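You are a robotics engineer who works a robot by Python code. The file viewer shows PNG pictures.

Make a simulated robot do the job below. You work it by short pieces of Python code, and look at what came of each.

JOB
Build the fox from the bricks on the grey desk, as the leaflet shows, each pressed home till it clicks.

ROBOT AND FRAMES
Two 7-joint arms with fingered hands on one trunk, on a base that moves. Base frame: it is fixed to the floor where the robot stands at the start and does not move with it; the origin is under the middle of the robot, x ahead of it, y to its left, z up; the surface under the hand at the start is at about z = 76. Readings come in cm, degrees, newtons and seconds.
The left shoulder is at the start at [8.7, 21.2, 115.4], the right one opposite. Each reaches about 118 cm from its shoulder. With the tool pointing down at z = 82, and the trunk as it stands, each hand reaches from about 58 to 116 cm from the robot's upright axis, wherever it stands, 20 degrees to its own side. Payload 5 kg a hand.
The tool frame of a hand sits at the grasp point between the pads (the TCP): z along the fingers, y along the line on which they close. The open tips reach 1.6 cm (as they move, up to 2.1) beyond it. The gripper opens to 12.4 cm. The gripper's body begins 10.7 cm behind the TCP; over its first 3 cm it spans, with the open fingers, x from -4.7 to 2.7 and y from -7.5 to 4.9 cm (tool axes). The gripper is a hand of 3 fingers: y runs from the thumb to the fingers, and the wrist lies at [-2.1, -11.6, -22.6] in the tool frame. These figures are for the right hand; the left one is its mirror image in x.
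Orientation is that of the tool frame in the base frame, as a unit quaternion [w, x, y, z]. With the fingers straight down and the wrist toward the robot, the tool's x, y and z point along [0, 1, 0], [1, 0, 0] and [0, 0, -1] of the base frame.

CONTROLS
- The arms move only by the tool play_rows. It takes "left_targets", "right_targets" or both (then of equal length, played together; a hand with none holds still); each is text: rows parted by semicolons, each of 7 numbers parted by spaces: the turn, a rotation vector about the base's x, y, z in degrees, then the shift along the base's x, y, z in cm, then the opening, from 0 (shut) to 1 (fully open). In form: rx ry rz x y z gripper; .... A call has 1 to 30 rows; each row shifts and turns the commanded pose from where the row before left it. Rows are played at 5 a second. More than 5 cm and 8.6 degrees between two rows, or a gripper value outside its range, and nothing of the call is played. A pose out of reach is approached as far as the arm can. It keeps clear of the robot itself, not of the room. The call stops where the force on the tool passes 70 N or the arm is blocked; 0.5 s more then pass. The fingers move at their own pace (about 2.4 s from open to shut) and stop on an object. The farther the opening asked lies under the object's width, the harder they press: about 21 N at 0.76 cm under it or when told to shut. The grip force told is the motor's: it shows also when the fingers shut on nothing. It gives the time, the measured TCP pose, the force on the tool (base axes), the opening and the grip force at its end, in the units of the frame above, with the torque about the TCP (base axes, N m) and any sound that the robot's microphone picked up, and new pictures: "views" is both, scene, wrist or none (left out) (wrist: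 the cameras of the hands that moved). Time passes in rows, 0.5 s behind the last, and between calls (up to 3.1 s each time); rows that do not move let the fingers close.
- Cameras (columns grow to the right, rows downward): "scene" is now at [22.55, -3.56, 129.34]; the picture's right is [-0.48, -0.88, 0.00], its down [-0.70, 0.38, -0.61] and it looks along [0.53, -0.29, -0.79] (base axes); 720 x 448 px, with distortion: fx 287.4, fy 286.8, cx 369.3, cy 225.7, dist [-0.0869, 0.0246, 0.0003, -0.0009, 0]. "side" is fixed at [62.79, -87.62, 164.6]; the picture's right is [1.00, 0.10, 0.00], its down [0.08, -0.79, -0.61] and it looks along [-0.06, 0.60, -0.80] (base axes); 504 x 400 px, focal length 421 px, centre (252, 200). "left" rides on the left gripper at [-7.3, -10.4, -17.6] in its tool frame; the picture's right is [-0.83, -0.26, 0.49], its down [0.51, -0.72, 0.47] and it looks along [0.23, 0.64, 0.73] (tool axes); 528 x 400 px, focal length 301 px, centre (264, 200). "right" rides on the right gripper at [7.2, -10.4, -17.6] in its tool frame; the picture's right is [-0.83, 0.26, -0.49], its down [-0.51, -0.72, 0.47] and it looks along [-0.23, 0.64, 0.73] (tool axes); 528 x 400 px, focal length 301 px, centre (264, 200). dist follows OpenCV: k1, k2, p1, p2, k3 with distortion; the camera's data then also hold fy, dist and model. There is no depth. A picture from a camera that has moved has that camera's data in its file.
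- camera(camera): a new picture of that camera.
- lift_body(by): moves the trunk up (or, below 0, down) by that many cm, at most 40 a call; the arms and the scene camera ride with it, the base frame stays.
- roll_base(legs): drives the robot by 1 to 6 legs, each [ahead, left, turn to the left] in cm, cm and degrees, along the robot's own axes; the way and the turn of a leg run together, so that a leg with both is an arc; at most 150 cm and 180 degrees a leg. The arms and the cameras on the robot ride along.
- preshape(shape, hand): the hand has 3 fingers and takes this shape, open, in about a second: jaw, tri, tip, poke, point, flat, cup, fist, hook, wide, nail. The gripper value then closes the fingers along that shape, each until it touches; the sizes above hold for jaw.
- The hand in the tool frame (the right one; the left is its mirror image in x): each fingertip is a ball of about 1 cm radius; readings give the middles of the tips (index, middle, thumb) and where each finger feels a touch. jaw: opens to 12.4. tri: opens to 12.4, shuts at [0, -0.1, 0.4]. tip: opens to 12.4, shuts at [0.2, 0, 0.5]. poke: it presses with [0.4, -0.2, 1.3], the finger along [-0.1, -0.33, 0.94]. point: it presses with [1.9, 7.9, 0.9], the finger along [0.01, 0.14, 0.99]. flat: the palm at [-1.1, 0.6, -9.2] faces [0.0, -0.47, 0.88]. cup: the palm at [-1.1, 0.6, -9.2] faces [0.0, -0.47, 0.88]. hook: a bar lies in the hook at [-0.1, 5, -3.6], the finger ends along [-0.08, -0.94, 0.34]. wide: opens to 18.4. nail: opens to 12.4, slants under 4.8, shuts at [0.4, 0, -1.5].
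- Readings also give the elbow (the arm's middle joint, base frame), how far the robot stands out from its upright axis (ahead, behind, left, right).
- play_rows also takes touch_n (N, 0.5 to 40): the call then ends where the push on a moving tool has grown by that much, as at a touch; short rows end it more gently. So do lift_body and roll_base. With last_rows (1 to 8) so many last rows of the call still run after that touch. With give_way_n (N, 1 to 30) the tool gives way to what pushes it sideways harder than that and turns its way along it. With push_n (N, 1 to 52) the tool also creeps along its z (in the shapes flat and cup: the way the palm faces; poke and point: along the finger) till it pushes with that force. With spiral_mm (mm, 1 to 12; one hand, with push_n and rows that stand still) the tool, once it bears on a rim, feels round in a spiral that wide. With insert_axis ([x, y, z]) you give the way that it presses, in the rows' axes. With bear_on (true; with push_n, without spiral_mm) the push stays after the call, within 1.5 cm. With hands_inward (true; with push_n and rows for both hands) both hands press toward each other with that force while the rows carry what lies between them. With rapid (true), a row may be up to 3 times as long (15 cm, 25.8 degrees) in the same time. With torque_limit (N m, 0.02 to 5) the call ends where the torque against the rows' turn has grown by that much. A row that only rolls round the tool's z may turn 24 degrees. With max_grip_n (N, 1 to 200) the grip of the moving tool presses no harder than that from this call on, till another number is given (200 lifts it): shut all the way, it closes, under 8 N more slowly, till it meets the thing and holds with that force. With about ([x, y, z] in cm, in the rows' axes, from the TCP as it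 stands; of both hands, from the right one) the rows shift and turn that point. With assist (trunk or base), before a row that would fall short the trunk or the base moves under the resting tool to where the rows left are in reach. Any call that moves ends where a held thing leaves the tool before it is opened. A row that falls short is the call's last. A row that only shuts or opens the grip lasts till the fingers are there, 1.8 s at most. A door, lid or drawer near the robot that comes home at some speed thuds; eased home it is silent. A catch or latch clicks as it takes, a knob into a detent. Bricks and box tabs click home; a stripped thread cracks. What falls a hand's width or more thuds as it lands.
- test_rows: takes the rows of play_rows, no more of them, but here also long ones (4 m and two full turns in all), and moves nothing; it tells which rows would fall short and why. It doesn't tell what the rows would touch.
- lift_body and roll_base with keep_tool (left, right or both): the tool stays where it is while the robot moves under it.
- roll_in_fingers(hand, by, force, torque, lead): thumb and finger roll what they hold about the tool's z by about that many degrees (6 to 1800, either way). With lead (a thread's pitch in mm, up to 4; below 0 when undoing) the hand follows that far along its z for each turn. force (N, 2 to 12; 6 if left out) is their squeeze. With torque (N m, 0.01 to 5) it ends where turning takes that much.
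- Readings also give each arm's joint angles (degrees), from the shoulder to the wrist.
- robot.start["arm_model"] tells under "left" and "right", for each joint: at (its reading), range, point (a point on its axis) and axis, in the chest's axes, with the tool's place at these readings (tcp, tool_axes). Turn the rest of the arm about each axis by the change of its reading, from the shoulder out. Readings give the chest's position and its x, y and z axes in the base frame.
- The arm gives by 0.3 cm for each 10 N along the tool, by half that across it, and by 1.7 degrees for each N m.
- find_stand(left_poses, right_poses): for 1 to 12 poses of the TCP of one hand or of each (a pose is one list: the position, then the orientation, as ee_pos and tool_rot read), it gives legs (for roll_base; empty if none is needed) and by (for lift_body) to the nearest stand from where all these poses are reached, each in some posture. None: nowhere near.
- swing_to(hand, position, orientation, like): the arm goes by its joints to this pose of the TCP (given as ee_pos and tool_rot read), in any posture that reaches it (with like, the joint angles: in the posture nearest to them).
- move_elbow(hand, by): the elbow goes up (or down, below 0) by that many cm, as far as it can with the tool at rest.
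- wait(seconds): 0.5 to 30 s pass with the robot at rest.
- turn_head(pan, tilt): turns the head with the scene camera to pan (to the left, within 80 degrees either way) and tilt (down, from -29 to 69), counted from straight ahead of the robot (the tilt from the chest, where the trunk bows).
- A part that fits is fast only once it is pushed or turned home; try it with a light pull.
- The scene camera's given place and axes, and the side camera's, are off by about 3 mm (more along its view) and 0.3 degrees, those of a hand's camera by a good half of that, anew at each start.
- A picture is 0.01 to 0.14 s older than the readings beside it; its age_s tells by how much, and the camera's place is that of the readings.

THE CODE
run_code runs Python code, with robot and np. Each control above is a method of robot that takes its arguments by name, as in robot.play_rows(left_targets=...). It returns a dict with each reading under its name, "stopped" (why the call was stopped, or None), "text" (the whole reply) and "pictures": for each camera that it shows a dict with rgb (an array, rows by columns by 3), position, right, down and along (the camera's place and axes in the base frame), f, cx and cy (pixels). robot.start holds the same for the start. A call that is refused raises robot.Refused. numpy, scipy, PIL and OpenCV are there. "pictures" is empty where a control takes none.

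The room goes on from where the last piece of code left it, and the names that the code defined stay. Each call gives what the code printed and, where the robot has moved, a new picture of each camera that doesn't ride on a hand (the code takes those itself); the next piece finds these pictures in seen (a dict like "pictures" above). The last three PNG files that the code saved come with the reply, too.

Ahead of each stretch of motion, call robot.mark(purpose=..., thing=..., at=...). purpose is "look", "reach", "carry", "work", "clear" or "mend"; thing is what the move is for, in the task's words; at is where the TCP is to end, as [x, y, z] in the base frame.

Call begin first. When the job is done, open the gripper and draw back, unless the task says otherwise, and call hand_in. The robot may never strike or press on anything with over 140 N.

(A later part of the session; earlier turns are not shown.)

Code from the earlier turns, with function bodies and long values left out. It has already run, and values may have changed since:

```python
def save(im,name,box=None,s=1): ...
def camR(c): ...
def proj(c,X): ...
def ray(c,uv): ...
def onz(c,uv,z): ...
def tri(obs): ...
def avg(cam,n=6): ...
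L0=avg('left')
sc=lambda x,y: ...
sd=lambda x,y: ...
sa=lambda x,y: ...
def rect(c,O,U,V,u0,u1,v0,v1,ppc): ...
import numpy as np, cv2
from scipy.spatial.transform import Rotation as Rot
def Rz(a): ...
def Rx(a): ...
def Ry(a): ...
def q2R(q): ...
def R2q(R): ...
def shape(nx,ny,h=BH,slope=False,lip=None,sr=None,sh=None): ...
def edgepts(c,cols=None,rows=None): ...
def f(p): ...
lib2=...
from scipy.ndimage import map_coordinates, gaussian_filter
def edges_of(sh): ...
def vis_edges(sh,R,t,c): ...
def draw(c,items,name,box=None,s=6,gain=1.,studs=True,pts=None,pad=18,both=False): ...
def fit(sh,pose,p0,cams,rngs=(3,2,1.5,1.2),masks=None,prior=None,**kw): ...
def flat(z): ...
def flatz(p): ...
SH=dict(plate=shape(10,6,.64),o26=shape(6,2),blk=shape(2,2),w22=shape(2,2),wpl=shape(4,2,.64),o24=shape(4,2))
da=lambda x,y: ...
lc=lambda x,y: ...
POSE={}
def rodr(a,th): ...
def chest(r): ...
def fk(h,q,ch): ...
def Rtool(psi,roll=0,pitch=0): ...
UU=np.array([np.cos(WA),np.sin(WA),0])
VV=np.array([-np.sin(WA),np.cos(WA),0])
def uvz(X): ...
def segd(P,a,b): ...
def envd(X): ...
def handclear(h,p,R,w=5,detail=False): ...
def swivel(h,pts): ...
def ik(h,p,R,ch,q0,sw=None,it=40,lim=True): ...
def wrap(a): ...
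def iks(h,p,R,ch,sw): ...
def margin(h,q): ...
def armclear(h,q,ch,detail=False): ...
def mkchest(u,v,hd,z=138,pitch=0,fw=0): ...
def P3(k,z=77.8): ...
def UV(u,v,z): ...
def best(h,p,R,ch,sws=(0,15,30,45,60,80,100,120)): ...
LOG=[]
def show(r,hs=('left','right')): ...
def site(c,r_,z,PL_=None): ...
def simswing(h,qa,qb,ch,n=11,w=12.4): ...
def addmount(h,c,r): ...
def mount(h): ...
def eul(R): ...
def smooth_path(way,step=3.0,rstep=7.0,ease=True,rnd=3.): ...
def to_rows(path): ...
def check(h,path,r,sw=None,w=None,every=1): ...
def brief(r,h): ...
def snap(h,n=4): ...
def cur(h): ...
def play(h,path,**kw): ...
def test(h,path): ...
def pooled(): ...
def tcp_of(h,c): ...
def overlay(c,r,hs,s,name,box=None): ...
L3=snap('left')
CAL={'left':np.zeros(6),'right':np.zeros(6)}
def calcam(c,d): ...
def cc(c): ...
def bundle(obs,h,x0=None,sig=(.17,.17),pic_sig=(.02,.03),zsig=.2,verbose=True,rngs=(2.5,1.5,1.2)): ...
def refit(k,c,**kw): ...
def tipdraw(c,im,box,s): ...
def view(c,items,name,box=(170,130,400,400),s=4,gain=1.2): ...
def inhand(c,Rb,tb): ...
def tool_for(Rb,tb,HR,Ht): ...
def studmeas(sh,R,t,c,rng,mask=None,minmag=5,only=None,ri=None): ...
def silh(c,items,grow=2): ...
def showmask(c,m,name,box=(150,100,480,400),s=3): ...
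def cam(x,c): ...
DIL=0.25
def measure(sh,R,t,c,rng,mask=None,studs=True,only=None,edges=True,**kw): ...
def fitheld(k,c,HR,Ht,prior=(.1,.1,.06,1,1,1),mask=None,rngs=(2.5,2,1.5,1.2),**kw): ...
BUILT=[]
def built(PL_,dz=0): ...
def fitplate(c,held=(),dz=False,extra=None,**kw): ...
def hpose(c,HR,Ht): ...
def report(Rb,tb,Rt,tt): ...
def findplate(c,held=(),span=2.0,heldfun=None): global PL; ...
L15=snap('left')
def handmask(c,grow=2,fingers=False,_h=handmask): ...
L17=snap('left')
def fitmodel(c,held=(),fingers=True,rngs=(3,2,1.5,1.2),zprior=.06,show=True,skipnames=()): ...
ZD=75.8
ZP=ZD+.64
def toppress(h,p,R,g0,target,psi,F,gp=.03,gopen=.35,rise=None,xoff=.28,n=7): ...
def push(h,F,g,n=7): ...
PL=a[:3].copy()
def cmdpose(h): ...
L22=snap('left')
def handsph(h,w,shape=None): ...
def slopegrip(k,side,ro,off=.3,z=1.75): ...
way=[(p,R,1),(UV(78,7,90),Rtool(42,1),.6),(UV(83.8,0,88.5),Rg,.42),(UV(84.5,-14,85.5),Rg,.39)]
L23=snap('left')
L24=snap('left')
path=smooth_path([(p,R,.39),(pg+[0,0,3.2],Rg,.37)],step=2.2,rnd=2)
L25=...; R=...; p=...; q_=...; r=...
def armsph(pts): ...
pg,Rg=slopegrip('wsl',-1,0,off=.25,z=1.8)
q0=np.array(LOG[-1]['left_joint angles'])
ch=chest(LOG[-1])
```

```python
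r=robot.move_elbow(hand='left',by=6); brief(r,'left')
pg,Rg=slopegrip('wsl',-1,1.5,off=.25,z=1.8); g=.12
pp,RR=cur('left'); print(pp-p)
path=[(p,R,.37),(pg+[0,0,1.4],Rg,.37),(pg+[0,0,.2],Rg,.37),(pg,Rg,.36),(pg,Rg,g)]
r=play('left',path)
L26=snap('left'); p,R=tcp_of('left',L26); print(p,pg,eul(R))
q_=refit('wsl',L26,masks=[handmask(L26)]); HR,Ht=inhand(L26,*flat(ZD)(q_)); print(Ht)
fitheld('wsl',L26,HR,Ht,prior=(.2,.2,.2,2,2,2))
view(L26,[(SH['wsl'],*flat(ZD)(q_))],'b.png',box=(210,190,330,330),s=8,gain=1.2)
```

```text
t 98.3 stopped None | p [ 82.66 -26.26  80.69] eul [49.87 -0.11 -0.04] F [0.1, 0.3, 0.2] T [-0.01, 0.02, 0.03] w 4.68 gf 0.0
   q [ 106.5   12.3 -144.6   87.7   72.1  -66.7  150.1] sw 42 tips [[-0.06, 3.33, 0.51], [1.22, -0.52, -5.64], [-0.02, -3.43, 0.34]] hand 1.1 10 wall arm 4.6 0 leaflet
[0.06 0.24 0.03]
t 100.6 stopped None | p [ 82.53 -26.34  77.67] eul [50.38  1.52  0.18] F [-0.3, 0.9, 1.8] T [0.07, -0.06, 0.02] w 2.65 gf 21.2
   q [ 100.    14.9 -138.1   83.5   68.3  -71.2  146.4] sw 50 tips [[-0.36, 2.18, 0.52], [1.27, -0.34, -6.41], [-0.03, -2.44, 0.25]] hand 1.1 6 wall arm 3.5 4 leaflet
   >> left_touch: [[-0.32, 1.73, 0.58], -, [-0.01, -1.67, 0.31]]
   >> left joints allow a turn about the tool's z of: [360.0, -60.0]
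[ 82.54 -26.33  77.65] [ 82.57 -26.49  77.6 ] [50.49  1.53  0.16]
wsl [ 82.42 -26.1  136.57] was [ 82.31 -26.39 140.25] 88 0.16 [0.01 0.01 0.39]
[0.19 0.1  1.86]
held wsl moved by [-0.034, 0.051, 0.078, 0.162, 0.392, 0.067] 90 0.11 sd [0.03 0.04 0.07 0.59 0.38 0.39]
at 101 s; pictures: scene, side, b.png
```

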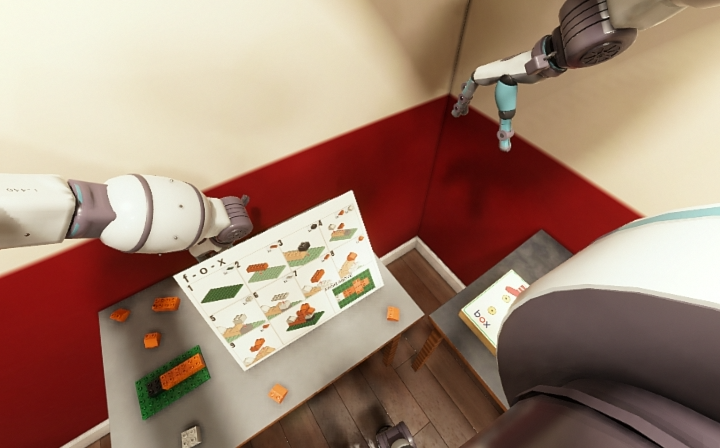

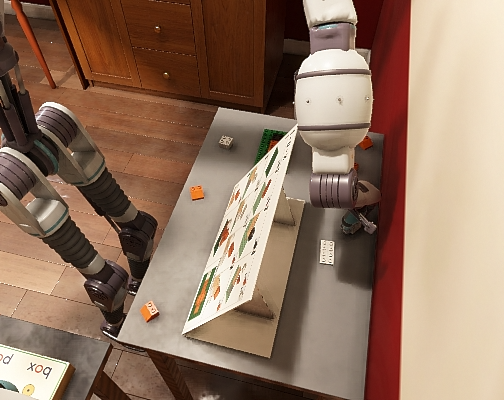

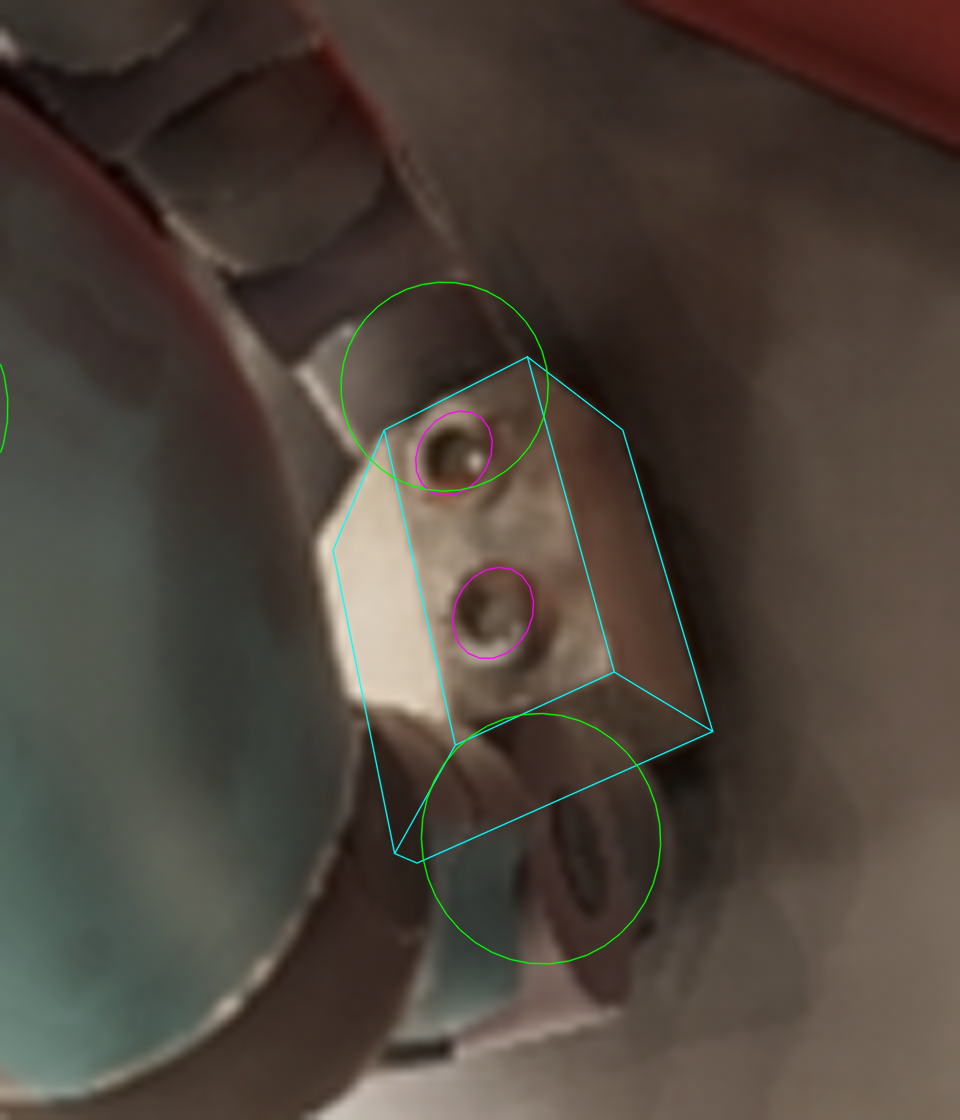

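```python
for lip in (.4,.5,.56,.64,.72):
    s=shape(2,2,slope=True,lip=lip); o=[]
    for nm,c,m in (('wsl',L23,handmask(L23,fingers=1)),('wsl',L25,handmask(L25,fingers=1)),('slC',L22,None),('slC',L0,None)):
        p0=q_ if c is L26 else POSE[nm]
        pp,inf=fit(s,flat(ZD),p0,[cc(c)],masks=[m],rngs=(2,1.5,1.2)); R_,t_=flat(ZD)(pp)
        mm=measure(s,R_,t_,cc(c),1.5,m,studs=False); rr=[(proj(cc(c),R_@X+t_)[0]-U)@N for X,U,N,w in mm]; o.append(round(float(np.mean(np.abs(rr))),3))
    print(lip,o)
Rt,tt=Rz(PL[2]),site(.5,2.5,ZP+1.92); pF,RF=tool_for(Rt,tt,HR,Ht); print(uvz(pF),eul(RF))
way=[(p,R,g),(p+[0,0,4.5]-UU*.3,R,g),(UV(84.8,-8,86),R,g),(UV(83,5,88),Rtool(46,1.5),g),(UV(72,9,89),Rtool(22,1.5),g),(pF+[0,2,6],RF,g),(pF+[0,0,2.5],RF,g)]
path=smooth_path(way,step=3.5,rstep=8); check('left',path,LOG[-1],sw=72); test('left',path)
```

```text
0.4 [0.434, 0.387, 0.289, 0.382]
0.5 [0.367, 0.344, 0.272, 0.367]
0.56 [0.327, 0.324, 0.262, 0.364]
0.64 [0.273, 0.287, 0.257, 0.356]
0.72 [0.228, 0.252, 0.264, 0.365]
[61.29  0.24 80.21] [-2.09  1.53  0.16]
0 [ 85.4 -14.5  77.7] [50.  2.  0.] g0.12 True [  88   24 -117   84   54  -85  139] sw72 hand 1.1 6 wall arm 0.8 4 leaflet
1 [ 85.4 -14.5  78.2] [50.  2.  0.] g0.12 True [  89   24 -117   84   54  -85  139] sw72 hand 1.2 6 wall arm 1.1 4 leaflet
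2 [ 85.3 -14.2  79.8] [50.  2.  0.] g0.12 True [  90   25 -117   86   55  -86  139] sw72 hand 1.3 6 wall arm 2.1 4 leaflet
3 [ 85.1 -13.1  81.9] [50.  2.  0.] g0.12 True [  92   27 -117   89   55  -87  139] sw72 hand 1.4 6 wall arm 3.5 4 leaflet
4 [ 84.9 -11.1  84. ] [50.  2.  0.] g0.12 True [  93   30 -116   92   55  -88  138] sw72 hand 1.6 6 wall arm 5.1 4 leaflet
5 [84.7 -8.  85.5] [50.  2.  0.] g0.12 True [  94   34 -116   95   54  -88  137] sw72 hand 1.8 6 wall arm 6.0 0 leaflet
6 [84.3 -4.9 86.4] [49.  2.  0.] g0.12 True [  95   38 -116   98   53  -87  135] sw72 hand 2.1 6 wall arm 6.3 0 leaflet
7 [83.9 -1.4 87. ] [48.  2.  0.] g0.12 True [  96   42 -116  101   51  -86  132] sw72 hand 2.6 6 wall arm 6.3 0 leaflet
8 [83.3  1.7 87.5] [47.  2.  0.] g0.12 True [  96   46 -116  103   49  -85  130] sw72 hand 3.1 6 wall arm 7.0 0 leaflet
9 [81.8  4.2 87.9] [44.  2.  0.] g0.12 True [  96   50 -117  106   46  -84  127] sw72 hand 4.4 6 wall arm 7.9 0 leaflet
10 [79.4  6.2 88.3] [38.  2.  0.] g0.12 True [  96   55 -117  111   41  -82  123] sw72 hand 5.9 0 leaflet arm 9.4 0 leaflet
11 [76.4  7.4 88.6] [32.  2.  0.] g0.12 True [  96   60 -118  117   37  -79  119] sw72 hand 5.2 8 leaflet arm 11.5 0 leaflet
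12 [73.4  7.9 88.7] [25.  2.  0.] g0.12 True [  96   64 -119  122   32  -77  115] sw72 hand 3.9 8 leaflet arm 13.7 0 leaflet
13 [70.3  7.5 88.4] [18.  2.  0.] g0.12 True [  95   67 -120  126   27  -74  111] sw72 hand 5.2 8 leaflet arm 15.7 0 leaflet
14 [67.5  6.2 87.8] [12.  2.  0.] g0.12 True [  92   69 -120  129   23  -73  108] sw72 hand 7.6 8 leaflet arm 17.0 0 leaflet
15 [64.6  4.4 87.1] [6. 2. 0.] g0.12 True [  89   70 -120  132   18  -72  106] sw72 hand 10.2 7 leaflet arm 18.2 0 leaflet
16 [62.6  2.7 85.8] [1. 2. 0.] g0.12 True [  86   69 -119  133   14  -71  105] sw72 hand 9.0 4 leaflet arm 18.5 0 leaflet
17 [61.5  1.4 84.4] [-1.  2.  0.] g0.12 True [  83   68 -119  133   11  -71  105] sw72 hand 7.8 4 leaflet arm 18.2 0 leaflet
18 [61.3  0.5 83.2] [-2.  2.  0.] g0.12 True [  82   66 -119  132   10  -71  106] sw72 hand 6.9 4 leaflet arm 17.4 0 leaflet
19 [61.3  0.2 82.7] [-2.  2.  0.] g0.12 True [  81   66 -119  132   10  -71  106] sw72 hand 6.6 4 leaflet arm 17.0 0 leaflet
every row is in reach
left fingertips at the last pose, as now bent (base frame): [[63.0, -8.8, 82.2], [60.5, -7.3, 89.1], [58.4, -8.4, 82.4]]
at 101 s; pictures: scene, side
```

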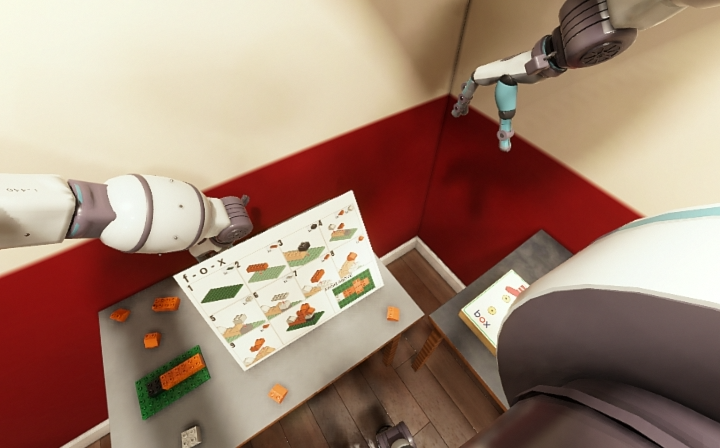

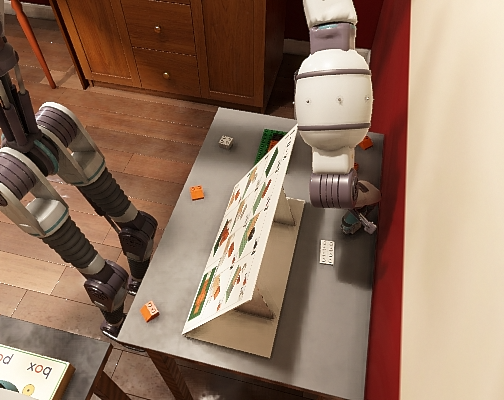

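```python
robot.mark(purpose='carry',thing='white slope',at=pF.round(1).tolist())
way[-1]=(pF+[0,0,2.0],RF,g)
path=smooth_path(way,step=3.5,rstep=8); r=play('left',path)
L27=snap('left'); p,R=tcp_of('left',L27); print(p,path[-1][0],eul(R))
for lip in (.6,.7,.8,.9,1.0):
    s=shape(2,2,slope=True,lip=lip); o=[]
    for nm,c,m in (('wsl',L23,handmask(L23,fingers=1)),('wsl',L25,handmask(L25,fingers=1)),('slC',L22,None),('slC',L0,None),('slC',L17,None),('slD',L22,None)):
        try:
            pp,inf=fit(s,flat(ZD),POSE[nm],[cc(c)],masks=[m],rngs=(2,1.5,1.2)); R_,t_=flat(ZD)(pp)
            mm=measure(s,R_,t_,cc(c),1.5,m,studs=False); rr=[(proj(cc(c),R_@X+t_)[0]-U)@N for X,U,N,w in mm]; o.append(round(float(np.mean(np.abs(rr))),3))
        except Exception as e: o.append(None)
    print(lip,o)
box=(235,215,315,305)
ims=[draw(cc(c),[(SH['wsl'],*hpose(c,HR,Ht))],None,box,10,gn) for c,gn in ((L26,1.2),(L27,1.0))]
save(np.hstack(ims),'a.png')
a,its,pts=fitmodel(L27,[(SH['wsl'],*hpose(L27,HR,Ht))],fingers=1); PL=a[:3].copy()
draw(cc(L27),its[1:],'b.png',(190,170,420,400),5,1.,pts=pts);
```

```text
t 104.8 stopped None | p [60.76 -8.46 82.29] eul [-1.94  1.86  0.11] F [-0.1, -0.9, 0.1] T [0.01, -0.03, 0.0] w 2.66 gf 21.2
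   q [  84.8   63.8 -123.6  131.2    9.6  -70.5  108.6] sw 70 tips [[-0.36, 2.18, 0.52], [1.31, -0.29, -7.07], [-0.2, -2.37, 0.25]] hand 6.4 4 leaflet arm 16.5 0 leaflet
   >> left_touch: [[-0.34, 1.65, 0.49], -, [-0.23, -1.62, 0.22]]
   >> left joints allow a turn about the tool's z of: [60.0, -80.0]
[60.8  -8.5  82.34] [60.72 -8.35 82.21] [-1.93  1.77  0.08]
0.6 [0.298, 0.303, 0.258, 0.371, 0.279, 0.165]
0.7 [0.237, 0.257, 0.263, 0.378, 0.336, 0.195]
0.8 [0.189, 0.246, 0.263, 0.343, 0.393, 0.239]
0.9 [0.174, 0.291, 0.286, 0.348, 0.502, 0.284]
1.0 [0.221, 0.335, 0.319, 0.367, 0.419, 0.322]
model [61.47 -1.76 83.36 75.86] [(0, 489), (1, 34), (2, 56)] med 0.17 sd [0.01 0.01 0.04 0.02]
at 105 s; pictures: scene, side, a.png, b.png
```

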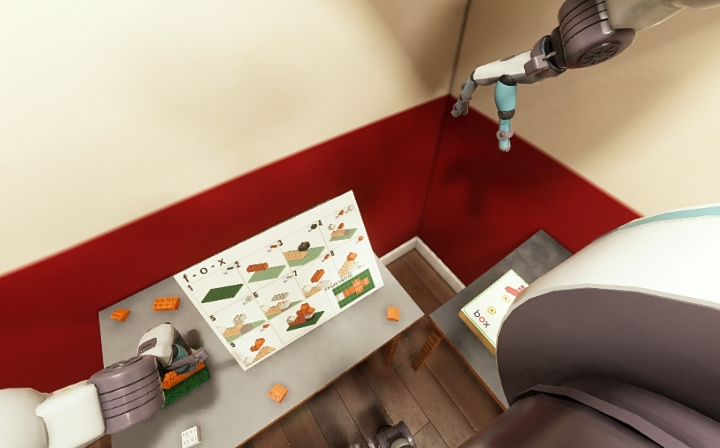

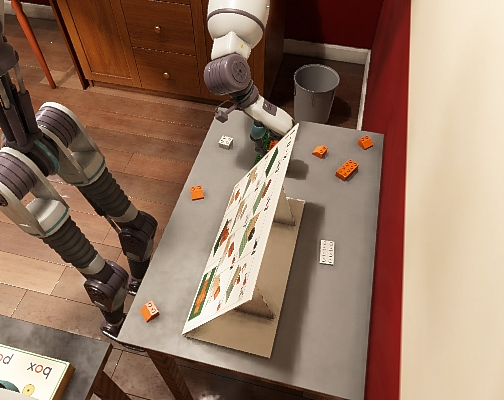

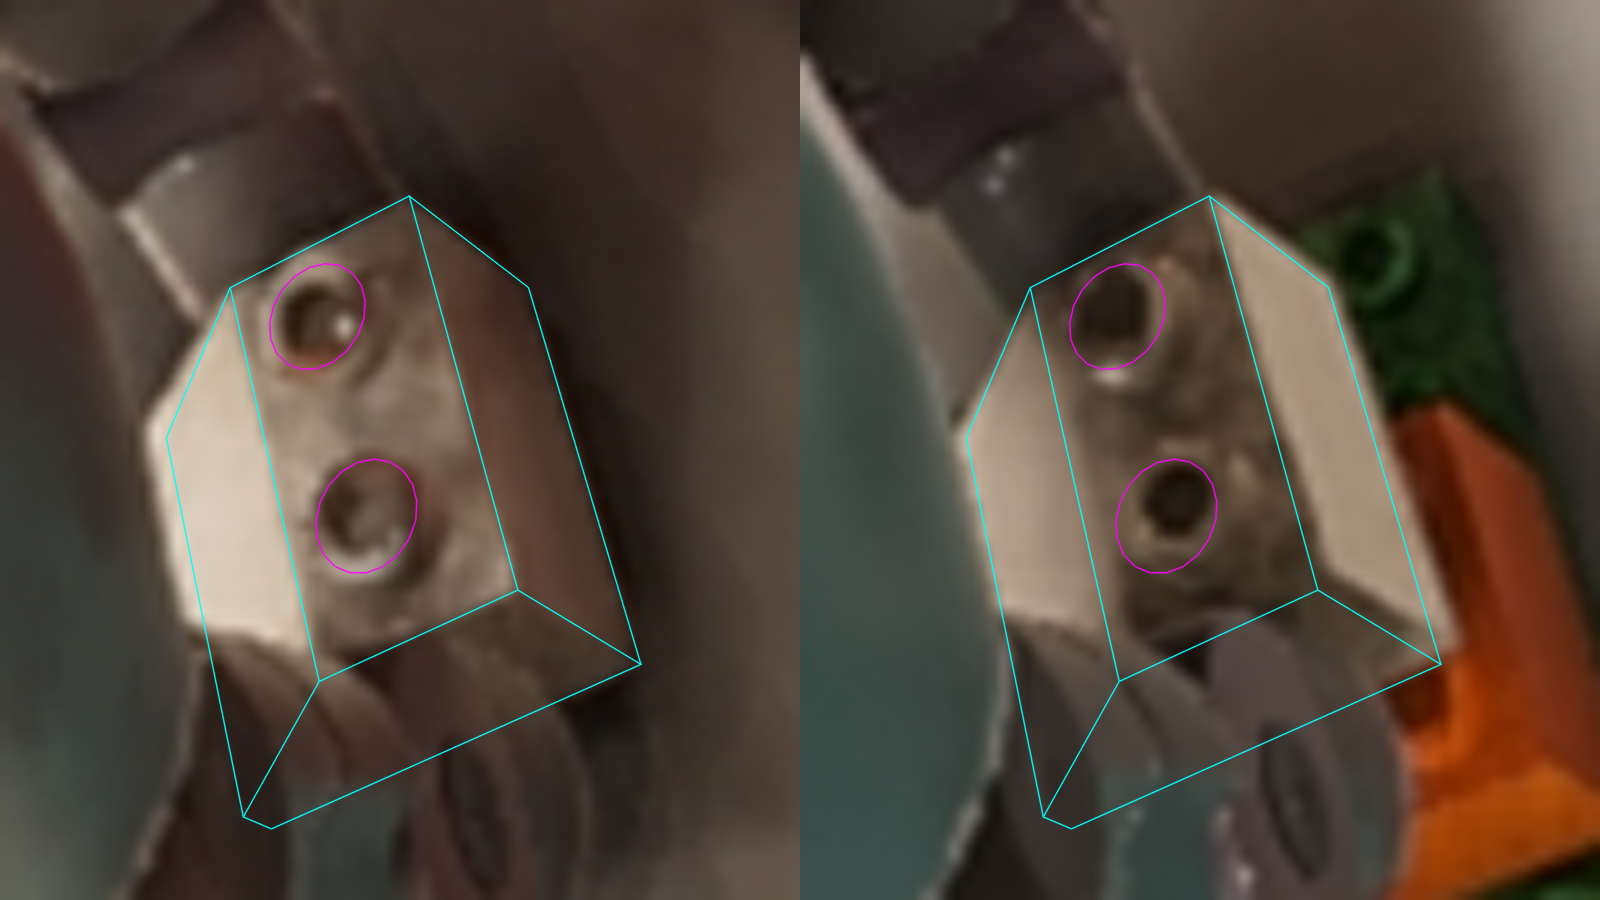

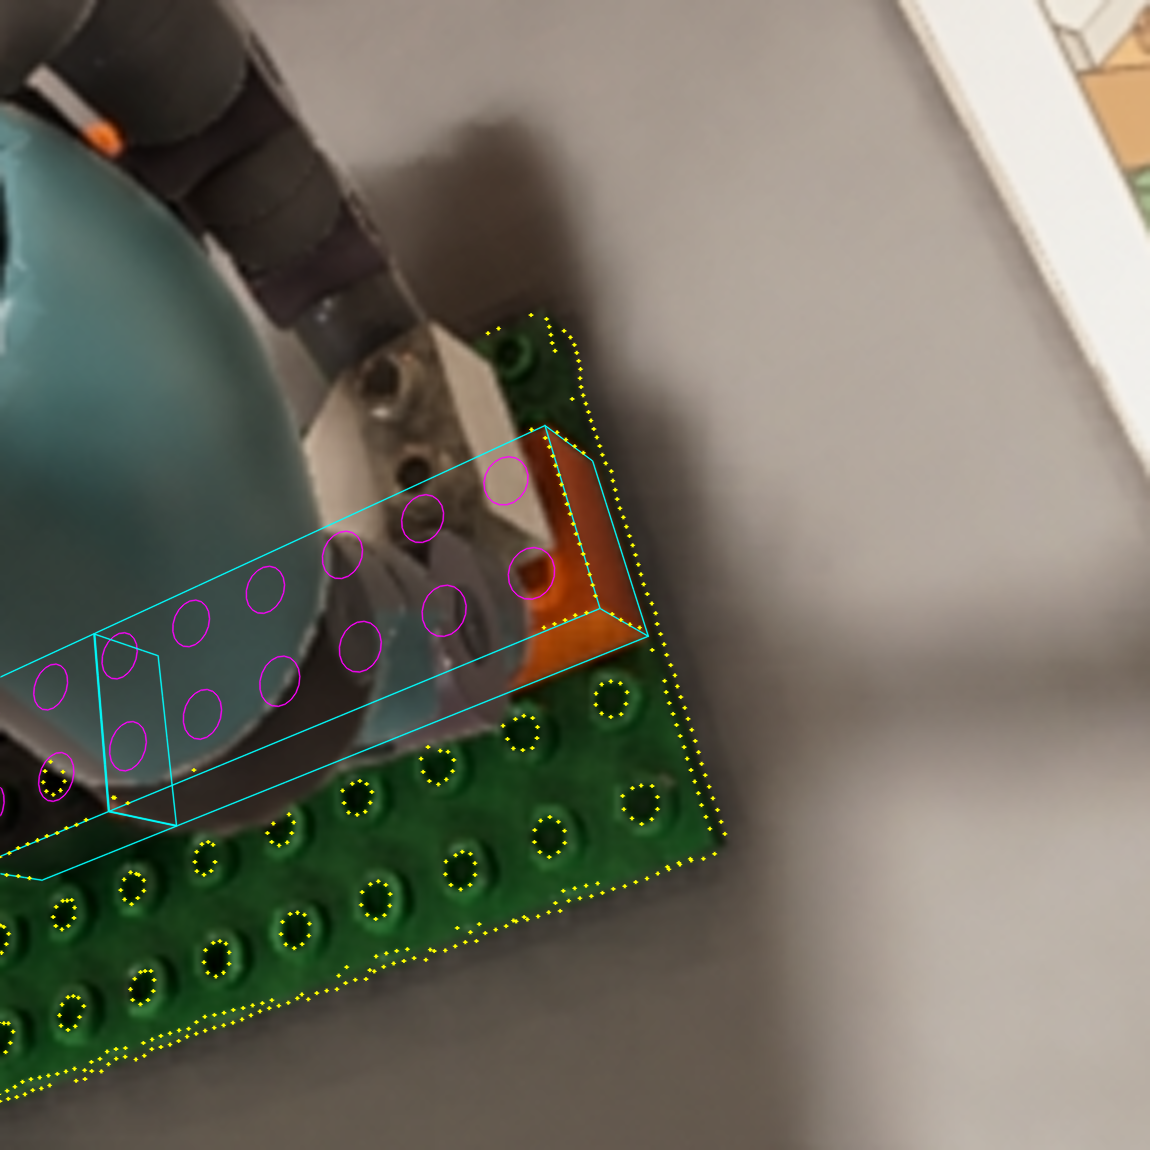

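```python
def prep(c,gam):
    im=c['rgb'].astype(float)/255; c['_f']=[gaussian_filter(im[:,:,k]**gam,0.4)*255 for k in range(3)]
def edgebias(k,c,gam,m=None,pose=None):
    global DIL
    c2=dict(c); prep(c2,gam); kk=calcam(c2,CAL[c['hand']]); d0=DIL; DIL=0
    pp,inf=fit(SH[k],flat(75.88),POSE[k],[kk],masks=[m],rngs=(2,1.5,1.2),minmag=3); R_,t_=flat(75.88)(pp)
    mm=measure(SH[k],R_,t_,kk,1.5,m,studs=False,minmag=3); DIL=d0
    hull=cv2.convexHull(proj(kk,np.vstack([V for V,_ in SH[k]['F']])@R_.T+t_).astype(np.float32)); T=lambda x:cv2.pointPolygonTest(hull,tuple(map(float,x)),True)
    o=[T(U) for X,U,N,w in mm if abs(T(proj(kk,R_@X+t_)[0]))<.15]
    return '%s %.2f/%.2f'%(k,-np.median(o),inf['med'])
for k in ('wsl','slA','slB','slC','slD'): SH[k]=shape(2,2,slope=True,lip=.62)
POSE['o26']=np.array([73.31,-48.67,43.3]); POSE['blk']=np.array([72.43,-59.6,0]); POSE['wsl']=np.array([82.35,-26.33,140.2])
for gam in (1,1.5,2.2):
    print(gam,[edgebias(k,c,gam,m) for k,c,m in (('o26',L3,None),('wpl',L3,None),('blk',L3,None),('blk',L15,handmask(L15,fingers=True)),('o24',L22,None),('slC',L22,None),('wsl',L23,handmask(L23,fingers=1)),('wsl',L25,handmask(L25,fingers=1)))])
```

```text
1 ['o26 -0.21/0.18', 'wpl -0.15/0.15', 'blk -0.41/0.17', 'blk -0.14/0.16', 'o24 -0.29/0.20', 'slC -0.05/0.18', 'wsl -0.02/0.15', 'wsl -0.21/0.19']
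1.5 ['o26 -0.24/0.19', 'wpl -0.20/0.15', 'blk -0.29/0.21', 'blk -0.09/0.10', 'o24 -0.21/0.16', 'slC -0.12/0.16', 'wsl -0.05/0.12', 'wsl -0.32/0.17']
2.2 ['o26 -0.24/0.19', 'wpl -0.25/0.18', 'blk -0.18/0.13', 'blk -0.05/0.06', 'o24 -0.13/0.11', 'slC -0.21/0.14', 'wsl -0.19/0.13', 'wsl -0.48/0.16']
at 105 s; pictures: none, as the robot has not moved
```

```python
GAM=1.9; DIL=.2
s0=lib2[lib2.index('def measure'):lib2.index('def fit')].replace('def measure','def _measure0').replace("c['_f']","c['_g']").replace("if '_f' not in c: c['_g']=[gaussian_filter(c['rgb'][:,:,k].astype(float),0.4) for k in range(3)]","if '_g' not in c: lin(c)")
s0=s0.replace("g=np.linalg.norm(pr[4:]-pr[:-4],axis=1);","g=np.linalg.norm((pr[4:]-pr[:-4])*(np.maximum(pr.mean(0),3)/255)**(1/GAM-1)/GAM,axis=1);")
exec(s0)
def lin(c):
    c['_f']=[gaussian_filter(c['rgb'][:,:,k].astype(float),0.4) for k in range(3)]
    c['_g']=[gaussian_filter((c['rgb'][:,:,k]/255.)**GAM,0.4)*255 for k in range(3)]
def cc(c):
    if '_g' not in c: lin(c)
    return calcam(c,CAL[c['hand']])
POSE['wsl']=np.array([82.42,-26.1,136.6]); ZD=75.85; ZP=ZD+.64
q_=refit('wsl',L26,masks=[handmask(L26)]); HRb,Htb=inhand(L26,*flat(ZD)(q_)); print(Htb)
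_=fitheld('wsl',L26,HRb,Htb,prior=(.2,.2,.2,4,4,4))
HR,Ht,inf=fitheld('wsl',L27,HRb,Htb,prior=(.2,.2,.1,4,4,4),rngs=(3,3,2,1.5,1.2))
a,its,pts=fitmodel(L27,[(SH['wsl'],*hpose(L27,HR,Ht))],fingers=1); PL=a[:3].copy()
Rt,tt=Rz(a[2]),site(.5,2.5,a[3]+.64+1.92,a); report(*hpose(L27,HR,Ht),Rt,tt)
draw(cc(L27),[(SH['wsl'],*hpose(L27,HR,Ht))],'a.png',(235,215,315,305),10,1.3,pts=inf['pts'][0],both=True);
```

```text
wsl [ 82.4  -26.14 136.68] was [ 82.42 -26.1  136.6 ] 90 0.1 [0.01 0.01 0.38]
[0.18 0.06 1.81]
held wsl moved by [0.014, -0.02, -0.036, 0.181, 0.088, 0.04] 89 0.11 sd [0.03 0.04 0.07 0.6  0.39 0.41]
held wsl moved by [-0.104, -0.001, -0.021, 0.614, 1.389, 2.655] 93 0.09 sd [0.02 0.04 0.06 0.6  0.3  0.3 ]
model [61.46 -1.76 83.37 75.87] [(0, 478), (1, 30), (2, 57)] med 0.17 sd [0.01 0.01 0.05 0.02]
brick off target (along fox, across, up): [-0.254, -0.151, 2.085] turn [0.54, 1.16, 3.54]
at 105 s; pictures: a.png
```

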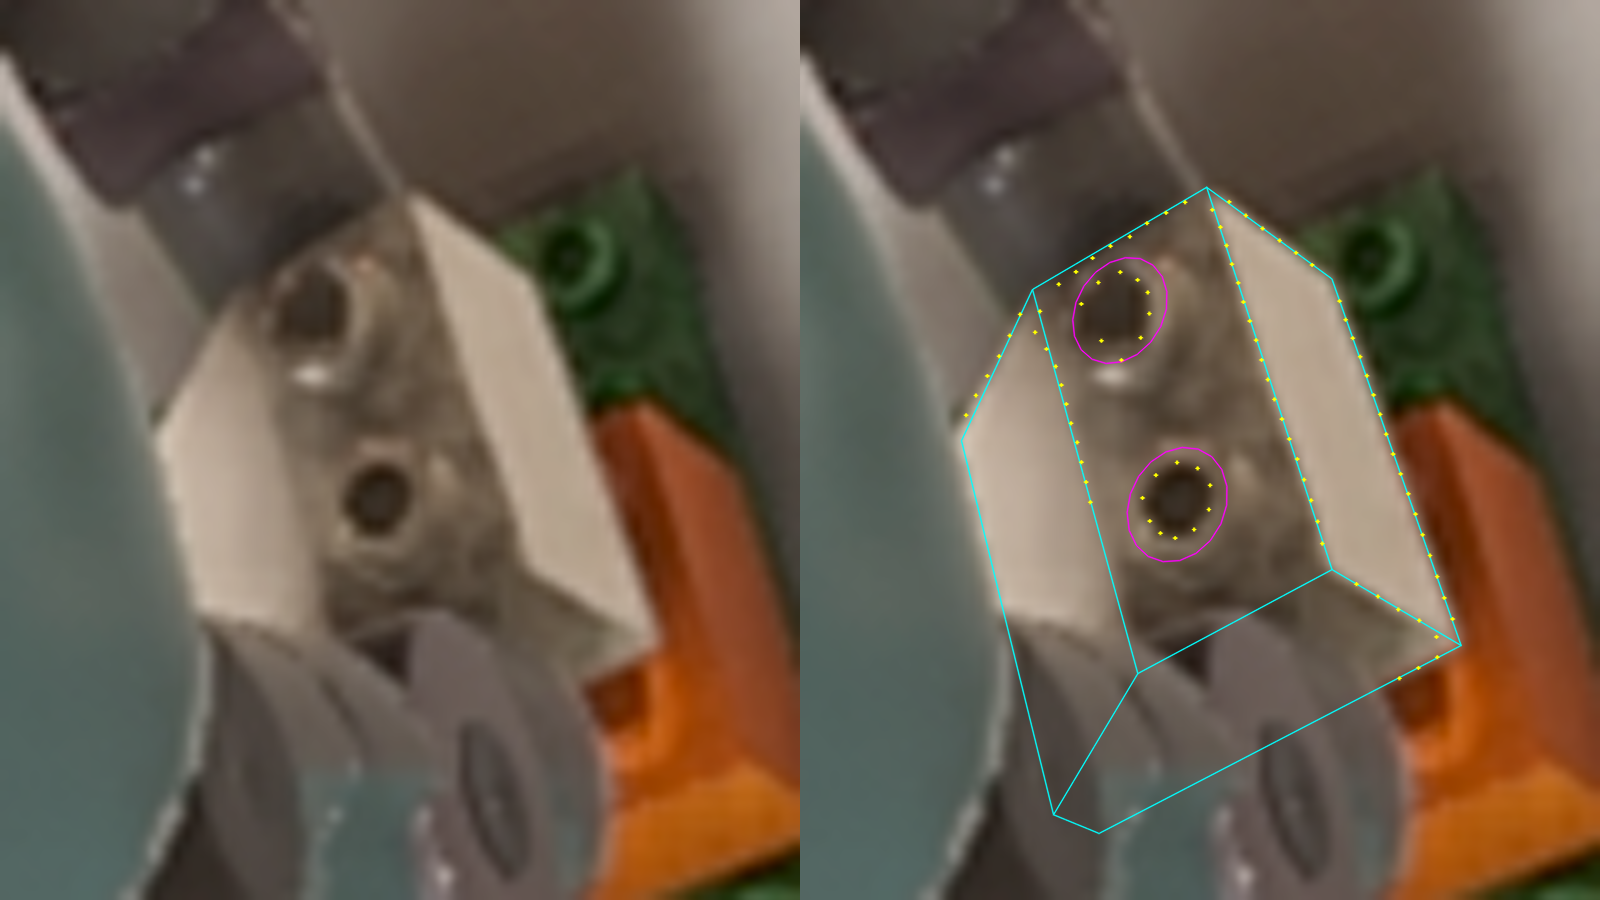

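```python
def hover(k,c,HR,Ht,tgt,g,z,fingers=1,prior=(.1,.1,.05,2,2,2),box=(225,205,345,325),off=(0,0,0),gain=1.3,extra=None):
    """from picture c go to z over the target, take a picture, fit"""
    global PL
    p,R=tcp_of(c['hand'],c); Rt,tt=tgt(PLF); pF,RF=tool_for(Rt,tt,HR,Ht); h=c['hand']
    path=smooth_path([(p,R,g),(pF+[0,0,z]+np.array(off),RF,g)],step=.9,rstep=3,rnd=1.5); r=play(h,path)
    return look(k,h,HR,Ht,tgt,fingers,prior,box,gain)
def look(k,h,HR,Ht,tgt,fingers=1,prior=(.1,.1,.05,2,2,2),box=(225,205,345,325),gain=1.3,c=None,rngs=(3,2,1.5,1.2),mask=None):
    global PL,PLF
    c=c or snap(h)
    HR,Ht,inf=fitheld(k,c,HR,Ht,prior=prior,rngs=rngs,mask=mask)
    PLF,its,pts=fitmodel(c,[(SH[k],*hpose(c,HR,Ht))],fingers=fingers); PL=PLF[:3].copy()
    Rt,tt=tgt(PLF); report(*hpose(c,HR,Ht),Rt,tt)
    if h=='right': box=(528-box[2],box[1],528-box[0],box[3])
    i1=draw(cc(c),[(SH[k],*hpose(c,HR,Ht))],None,box,7,gain,pts=inf['pts'][0]); i2=draw(cc(c),its[1:]+[(SH[k],Rt,tt)],None,box,7,gain,studs=False,pts=pts)
    save(np.hstack([i1,i2]),'a.png'); return c,HR,Ht
def TG(c_,r_,z,turn): return lambda a:(Rz(a[2]+turn),site(c_,r_,a[3]+.64+z,a))
PLF=a.copy(); tgt=TG(.5,2.5,1.92,0)
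c,HR,Ht=hover('wsl',L27,HR,Ht,tgt,g,.72)
```

```text
t 106.1 stopped None | p [60.7  -8.17 80.9 ] eul [-5.84  2.44 -0.2 ] F [0.3, -0.2, -0.1] T [-0.02, -0.02, 0.01] w 2.66 gf 20.8
   q [  81.7   64.7 -121.5  130.2    6.7  -68.1  105.1] sw 70 tips [[-0.36, 2.18, 0.52], [1.31, -0.29, -7.07], [-0.2, -2.37, 0.25]] hand 6.5 4 leaflet arm 16.6 0 leaflet
   >> left_touch: [[-0.28, 1.53, 0.46], -, [-0.3, -1.62, 0.32]]
   >> left joints allow a turn about the tool's z of: [60.0, -90.0]
held wsl moved by [-0.001, -0.006, 0.002, -0.021, 0.056, 0.068] 93 0.1 sd [0.02 0.03 0.04 0.58 0.29 0.3 ]
model [61.4  -1.82 83.27 75.71] [(0, 473), (1, 16), (2, 62)] med 0.16 sd [0.01 0.01 0.05 0.01]
brick off target (along fox, across, up): [-0.018, 0.002, 0.599] turn [0.18, 0.54, -0.09]
at 106 s; pictures: scene, side, a.png
```

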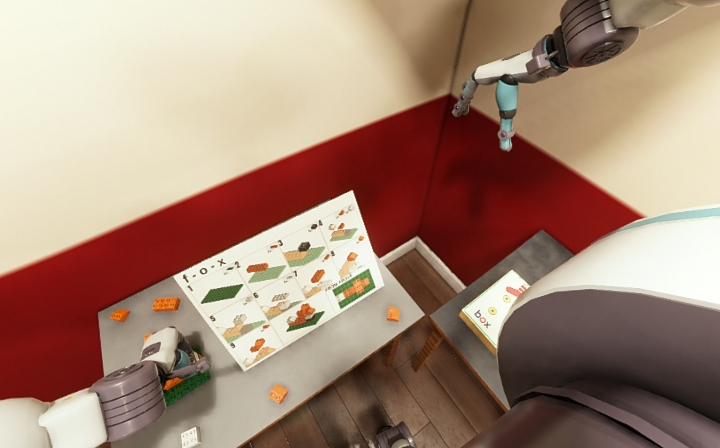

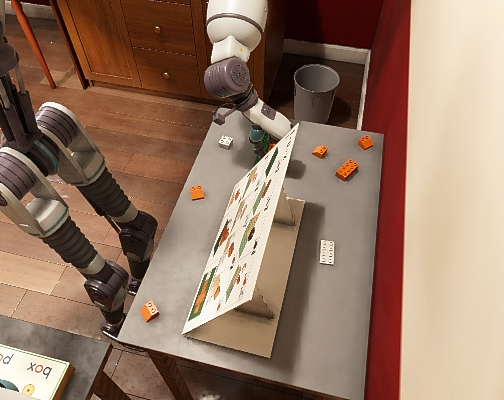

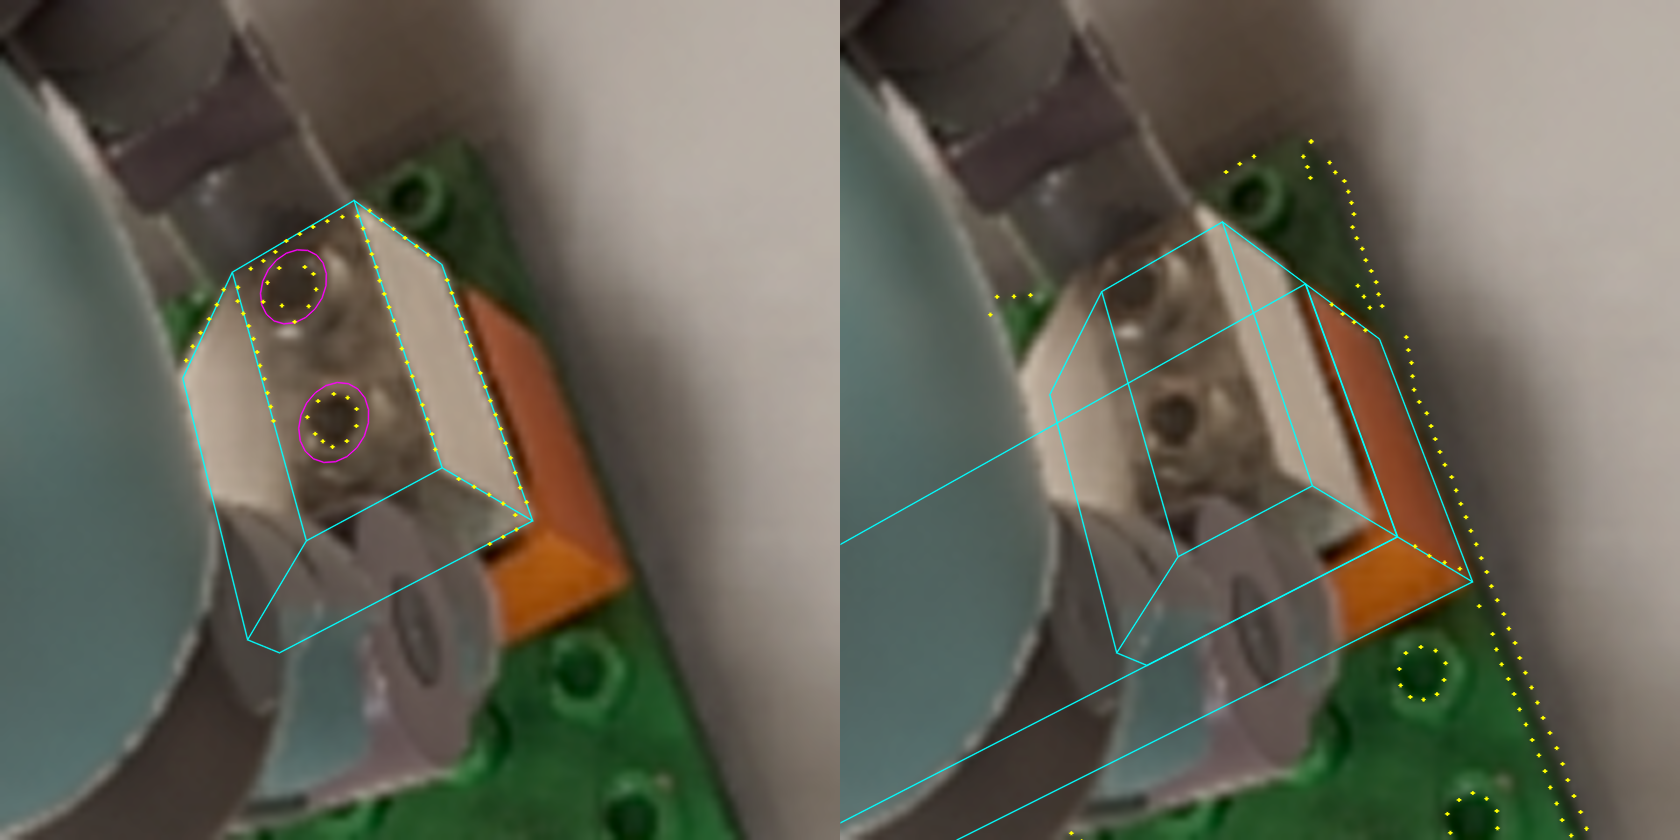

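```python
def pressin(k,c,HR,Ht,tgt,g,F,name,depth=1.5,z0=.55):
    h=c['hand']; p,R=tcp_of(h,c); Rt,tt=tgt(PLF); pF,RF=tool_for(Rt,tt,HR,Ht)
    d=Rot.from_matrix(RF@R.T).as_rotvec(); d[:2]*=.5; RF=Rot.from_rotvec(d).as_matrix()@R; pF=tt-RF@Ht; print('shift',pF-p)
    robot.mark(purpose='work',thing=name,at=pF.round(1).tolist())
    zs=[z0]+list(np.arange(z0-.15,-depth,-.18))
    path=[(p,R,g)]+[(pF+[0,0,z],RF,g) for z in zs]
    r=play(h,path,touch_n=F); return r,path
r,path=pressin('wsl',c,HR,Ht,tgt,g,30,'white slope')
c,HR2,Ht2=look('wsl','left',HR,Ht,tgt,prior=(.2,.2,.3,4,4,4),rngs=(4,3,2,1.5,1.2))
```

```text
shift [ 0.    0.01 -0.6 ]
t 108.9 stopped None | p [60.71 -8.42 79.75] eul [-5.7   2.64 -0.84] F [-1.2, 2.4, 23.1] T [-0.01, -0.02, 0.05] w 2.88 gf 21.0
   q [  80.    63.8 -121.   129.     5.1  -68.3  105.9] sw 70 tips [[-0.23, 2.03, 0.46], [1.31, -0.29, -7.07], [-0.04, -2.47, 0.24]] hand 6.0 11 desk arm 16.1 0 leaflet
   >> left_touch: [[-0.25, 1.51, 0.39], -, [0.05, -1.63, 0.33]]
   >> left joints allow a turn about the tool's z of: [60.0, -90.0]
   >> heard: click
held wsl moved by [0.177, -0.202, 0.081, -0.804, -9.662, -0.435] 60 0.12 sd [0.05 0.07 0.11 0.85 0.65 0.49]
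model [61.35 -1.77 83.32 75.95] [(0, 440), (1, 19), (2, 68)] med 0.18 sd [0.01 0.01 0.05 0.01]
brick off target (along fox, across, up): [0.207, -0.3, -0.349] turn [-1.23, -9.4, -0.5]
at 109 s; pictures: scene, side, a.png
```

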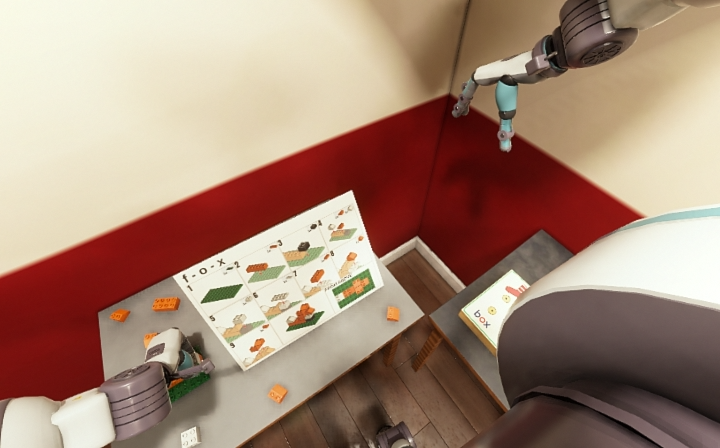

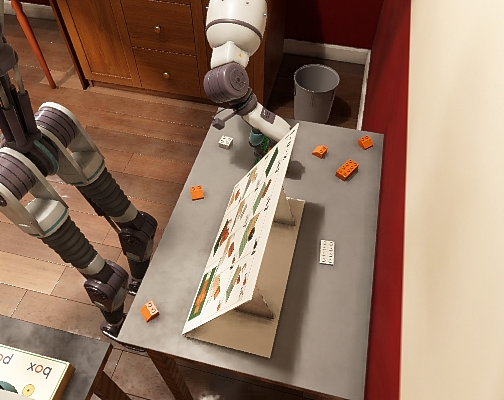

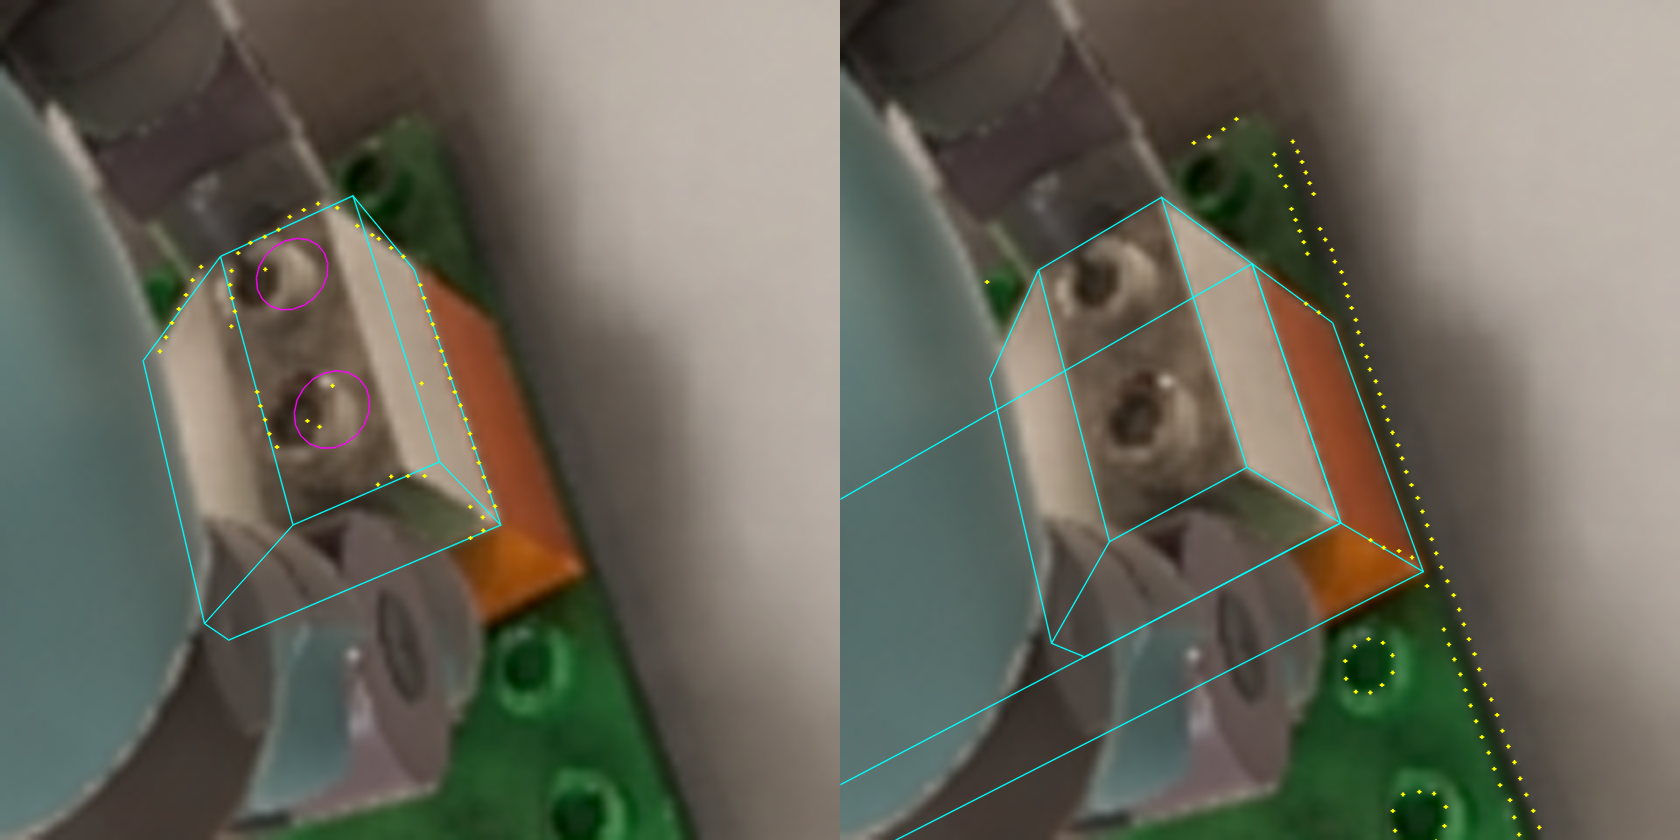

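```python
BUILT.append(('wsl',.5,2.5,1.92,0))
def slopegrip(k,side,ro,off=.35,z=1.3,h='left'):
    P_=POSE[k]; R=Rtool(P_[2]+side*90,ro); c=np.array([P_[0],P_[1],ZD+z])-off*Rz(P_[2])[:,0]
    return c-R@np.array([-.2 if h=='left' else .2,-.05,.42]),R
def release(pc,Rc,F,g0,g1):
    """rows that unload, then open; returns the path's start for what follows"""
    up=max(0,F-1.5)/24.
    return [(pc,Rc,g0),(pc+[0,0,up*.6],Rc,g0),(pc+[0,0,up],Rc,g0),(pc+[0,0,up+.05],Rc,g1)]
pc,Rc,_=path[-1]; pm,Rm=tcp_of('left',c); print(pm-pc)
rel=release(pc,Rc,23,g,.36); p0=rel[-1][0]
pg,Rg=slopegrip('slD',1,-26)
robot.mark(purpose='clear',thing='white slope',at=(p0+[0,0,4]).round(1).tolist())
way=[(p0,Rc,.36),(p0+[0,0,4.5],Rc,.38),(UV(72,9,86),Rtool(15,-12),.38),(pg+[0,0,5]-UU*1.2,Rg,.38),(pg+[0,0,3.4]-UU*.6,Rg,.38)]
path=rel[:-1]+smooth_path(way,step=3.2,rstep=7.5); check('left',path,LOG[-1],every=2); test('left',path)
```

```text
[-0.01 -0.13  1.19]
0 [61.1  0.3 78.7] [-6.  3. -0.] g0.12 True [  79   63 -120  128    5  -68  106] sw70 hand 4.9 11 desk arm 15.7 0 leaflet
2 [61.1  0.3 79.6] [-6.  3. -0.] g0.12 True [  80   64 -121  129    6  -68  106] sw70 hand 5.8 11 desk arm 16.1 0 leaflet
4 [61.1  0.3 80.2] [-6.  3. -0.] g0.36 True [  81   64 -121  129    6  -68  105] sw70 hand 6.2 4 leaflet arm 16.3 0 leaflet
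6 [62.2  1.1 83.2] [-4.  1. -1.] g0.38 True [  86   67 -123  131    9  -68  106] sw70 hand 7.4 4 leaflet arm 17.5 0 leaflet
8 [66.3  4.4 85. ] [ 4. -4. -1.] g0.38 True [  88   71 -120  129   13  -62  109] sw70 hand 9.7 8 leaflet arm 18.6 0 leaflet
10 [71.3  8.3 85.6] [ 14. -11.  -1.] g0.38 True [  88   74 -117  123   17  -56  114] sw70 hand 9.3 8 leaflet arm 19.9 0 leaflet
12 [76.6 11.6 84.7] [ 23. -17.  -1.] g0.38 True [  84   73 -112  115   17  -52  123] sw70 hand 9.3 10 wall arm 20.7 0 leaflet
14 [81.8 14.6 83.1] [ 32. -23.  -0.] g0.38 True [  80   71 -108  107   15  -49  132] sw70 hand 4.9 10 wall arm 21.5 0 leaflet
16 [84.9 16.1 81.3] [ 37. -26.  -0.] g0.38 True [  76   68 -105  101   14  -47  138] sw70 hand 2.3 10 wall arm 20.1 0 wall
17 [85.2 16.2 80.8] [ 38. -26.   0.] g0.38 True [  76   68 -104  100   14  -47  138] sw70 hand 2.1 10 wall arm 19.9 0 wall
every row is in reach
left fingertips at the last pose, as now bent (base frame): [[88.6, 5.2, 80.6], [83.9, 7.4, 86.8], [84.9, 2.6, 80.7]]
at 109 s; pictures: scene, side
```

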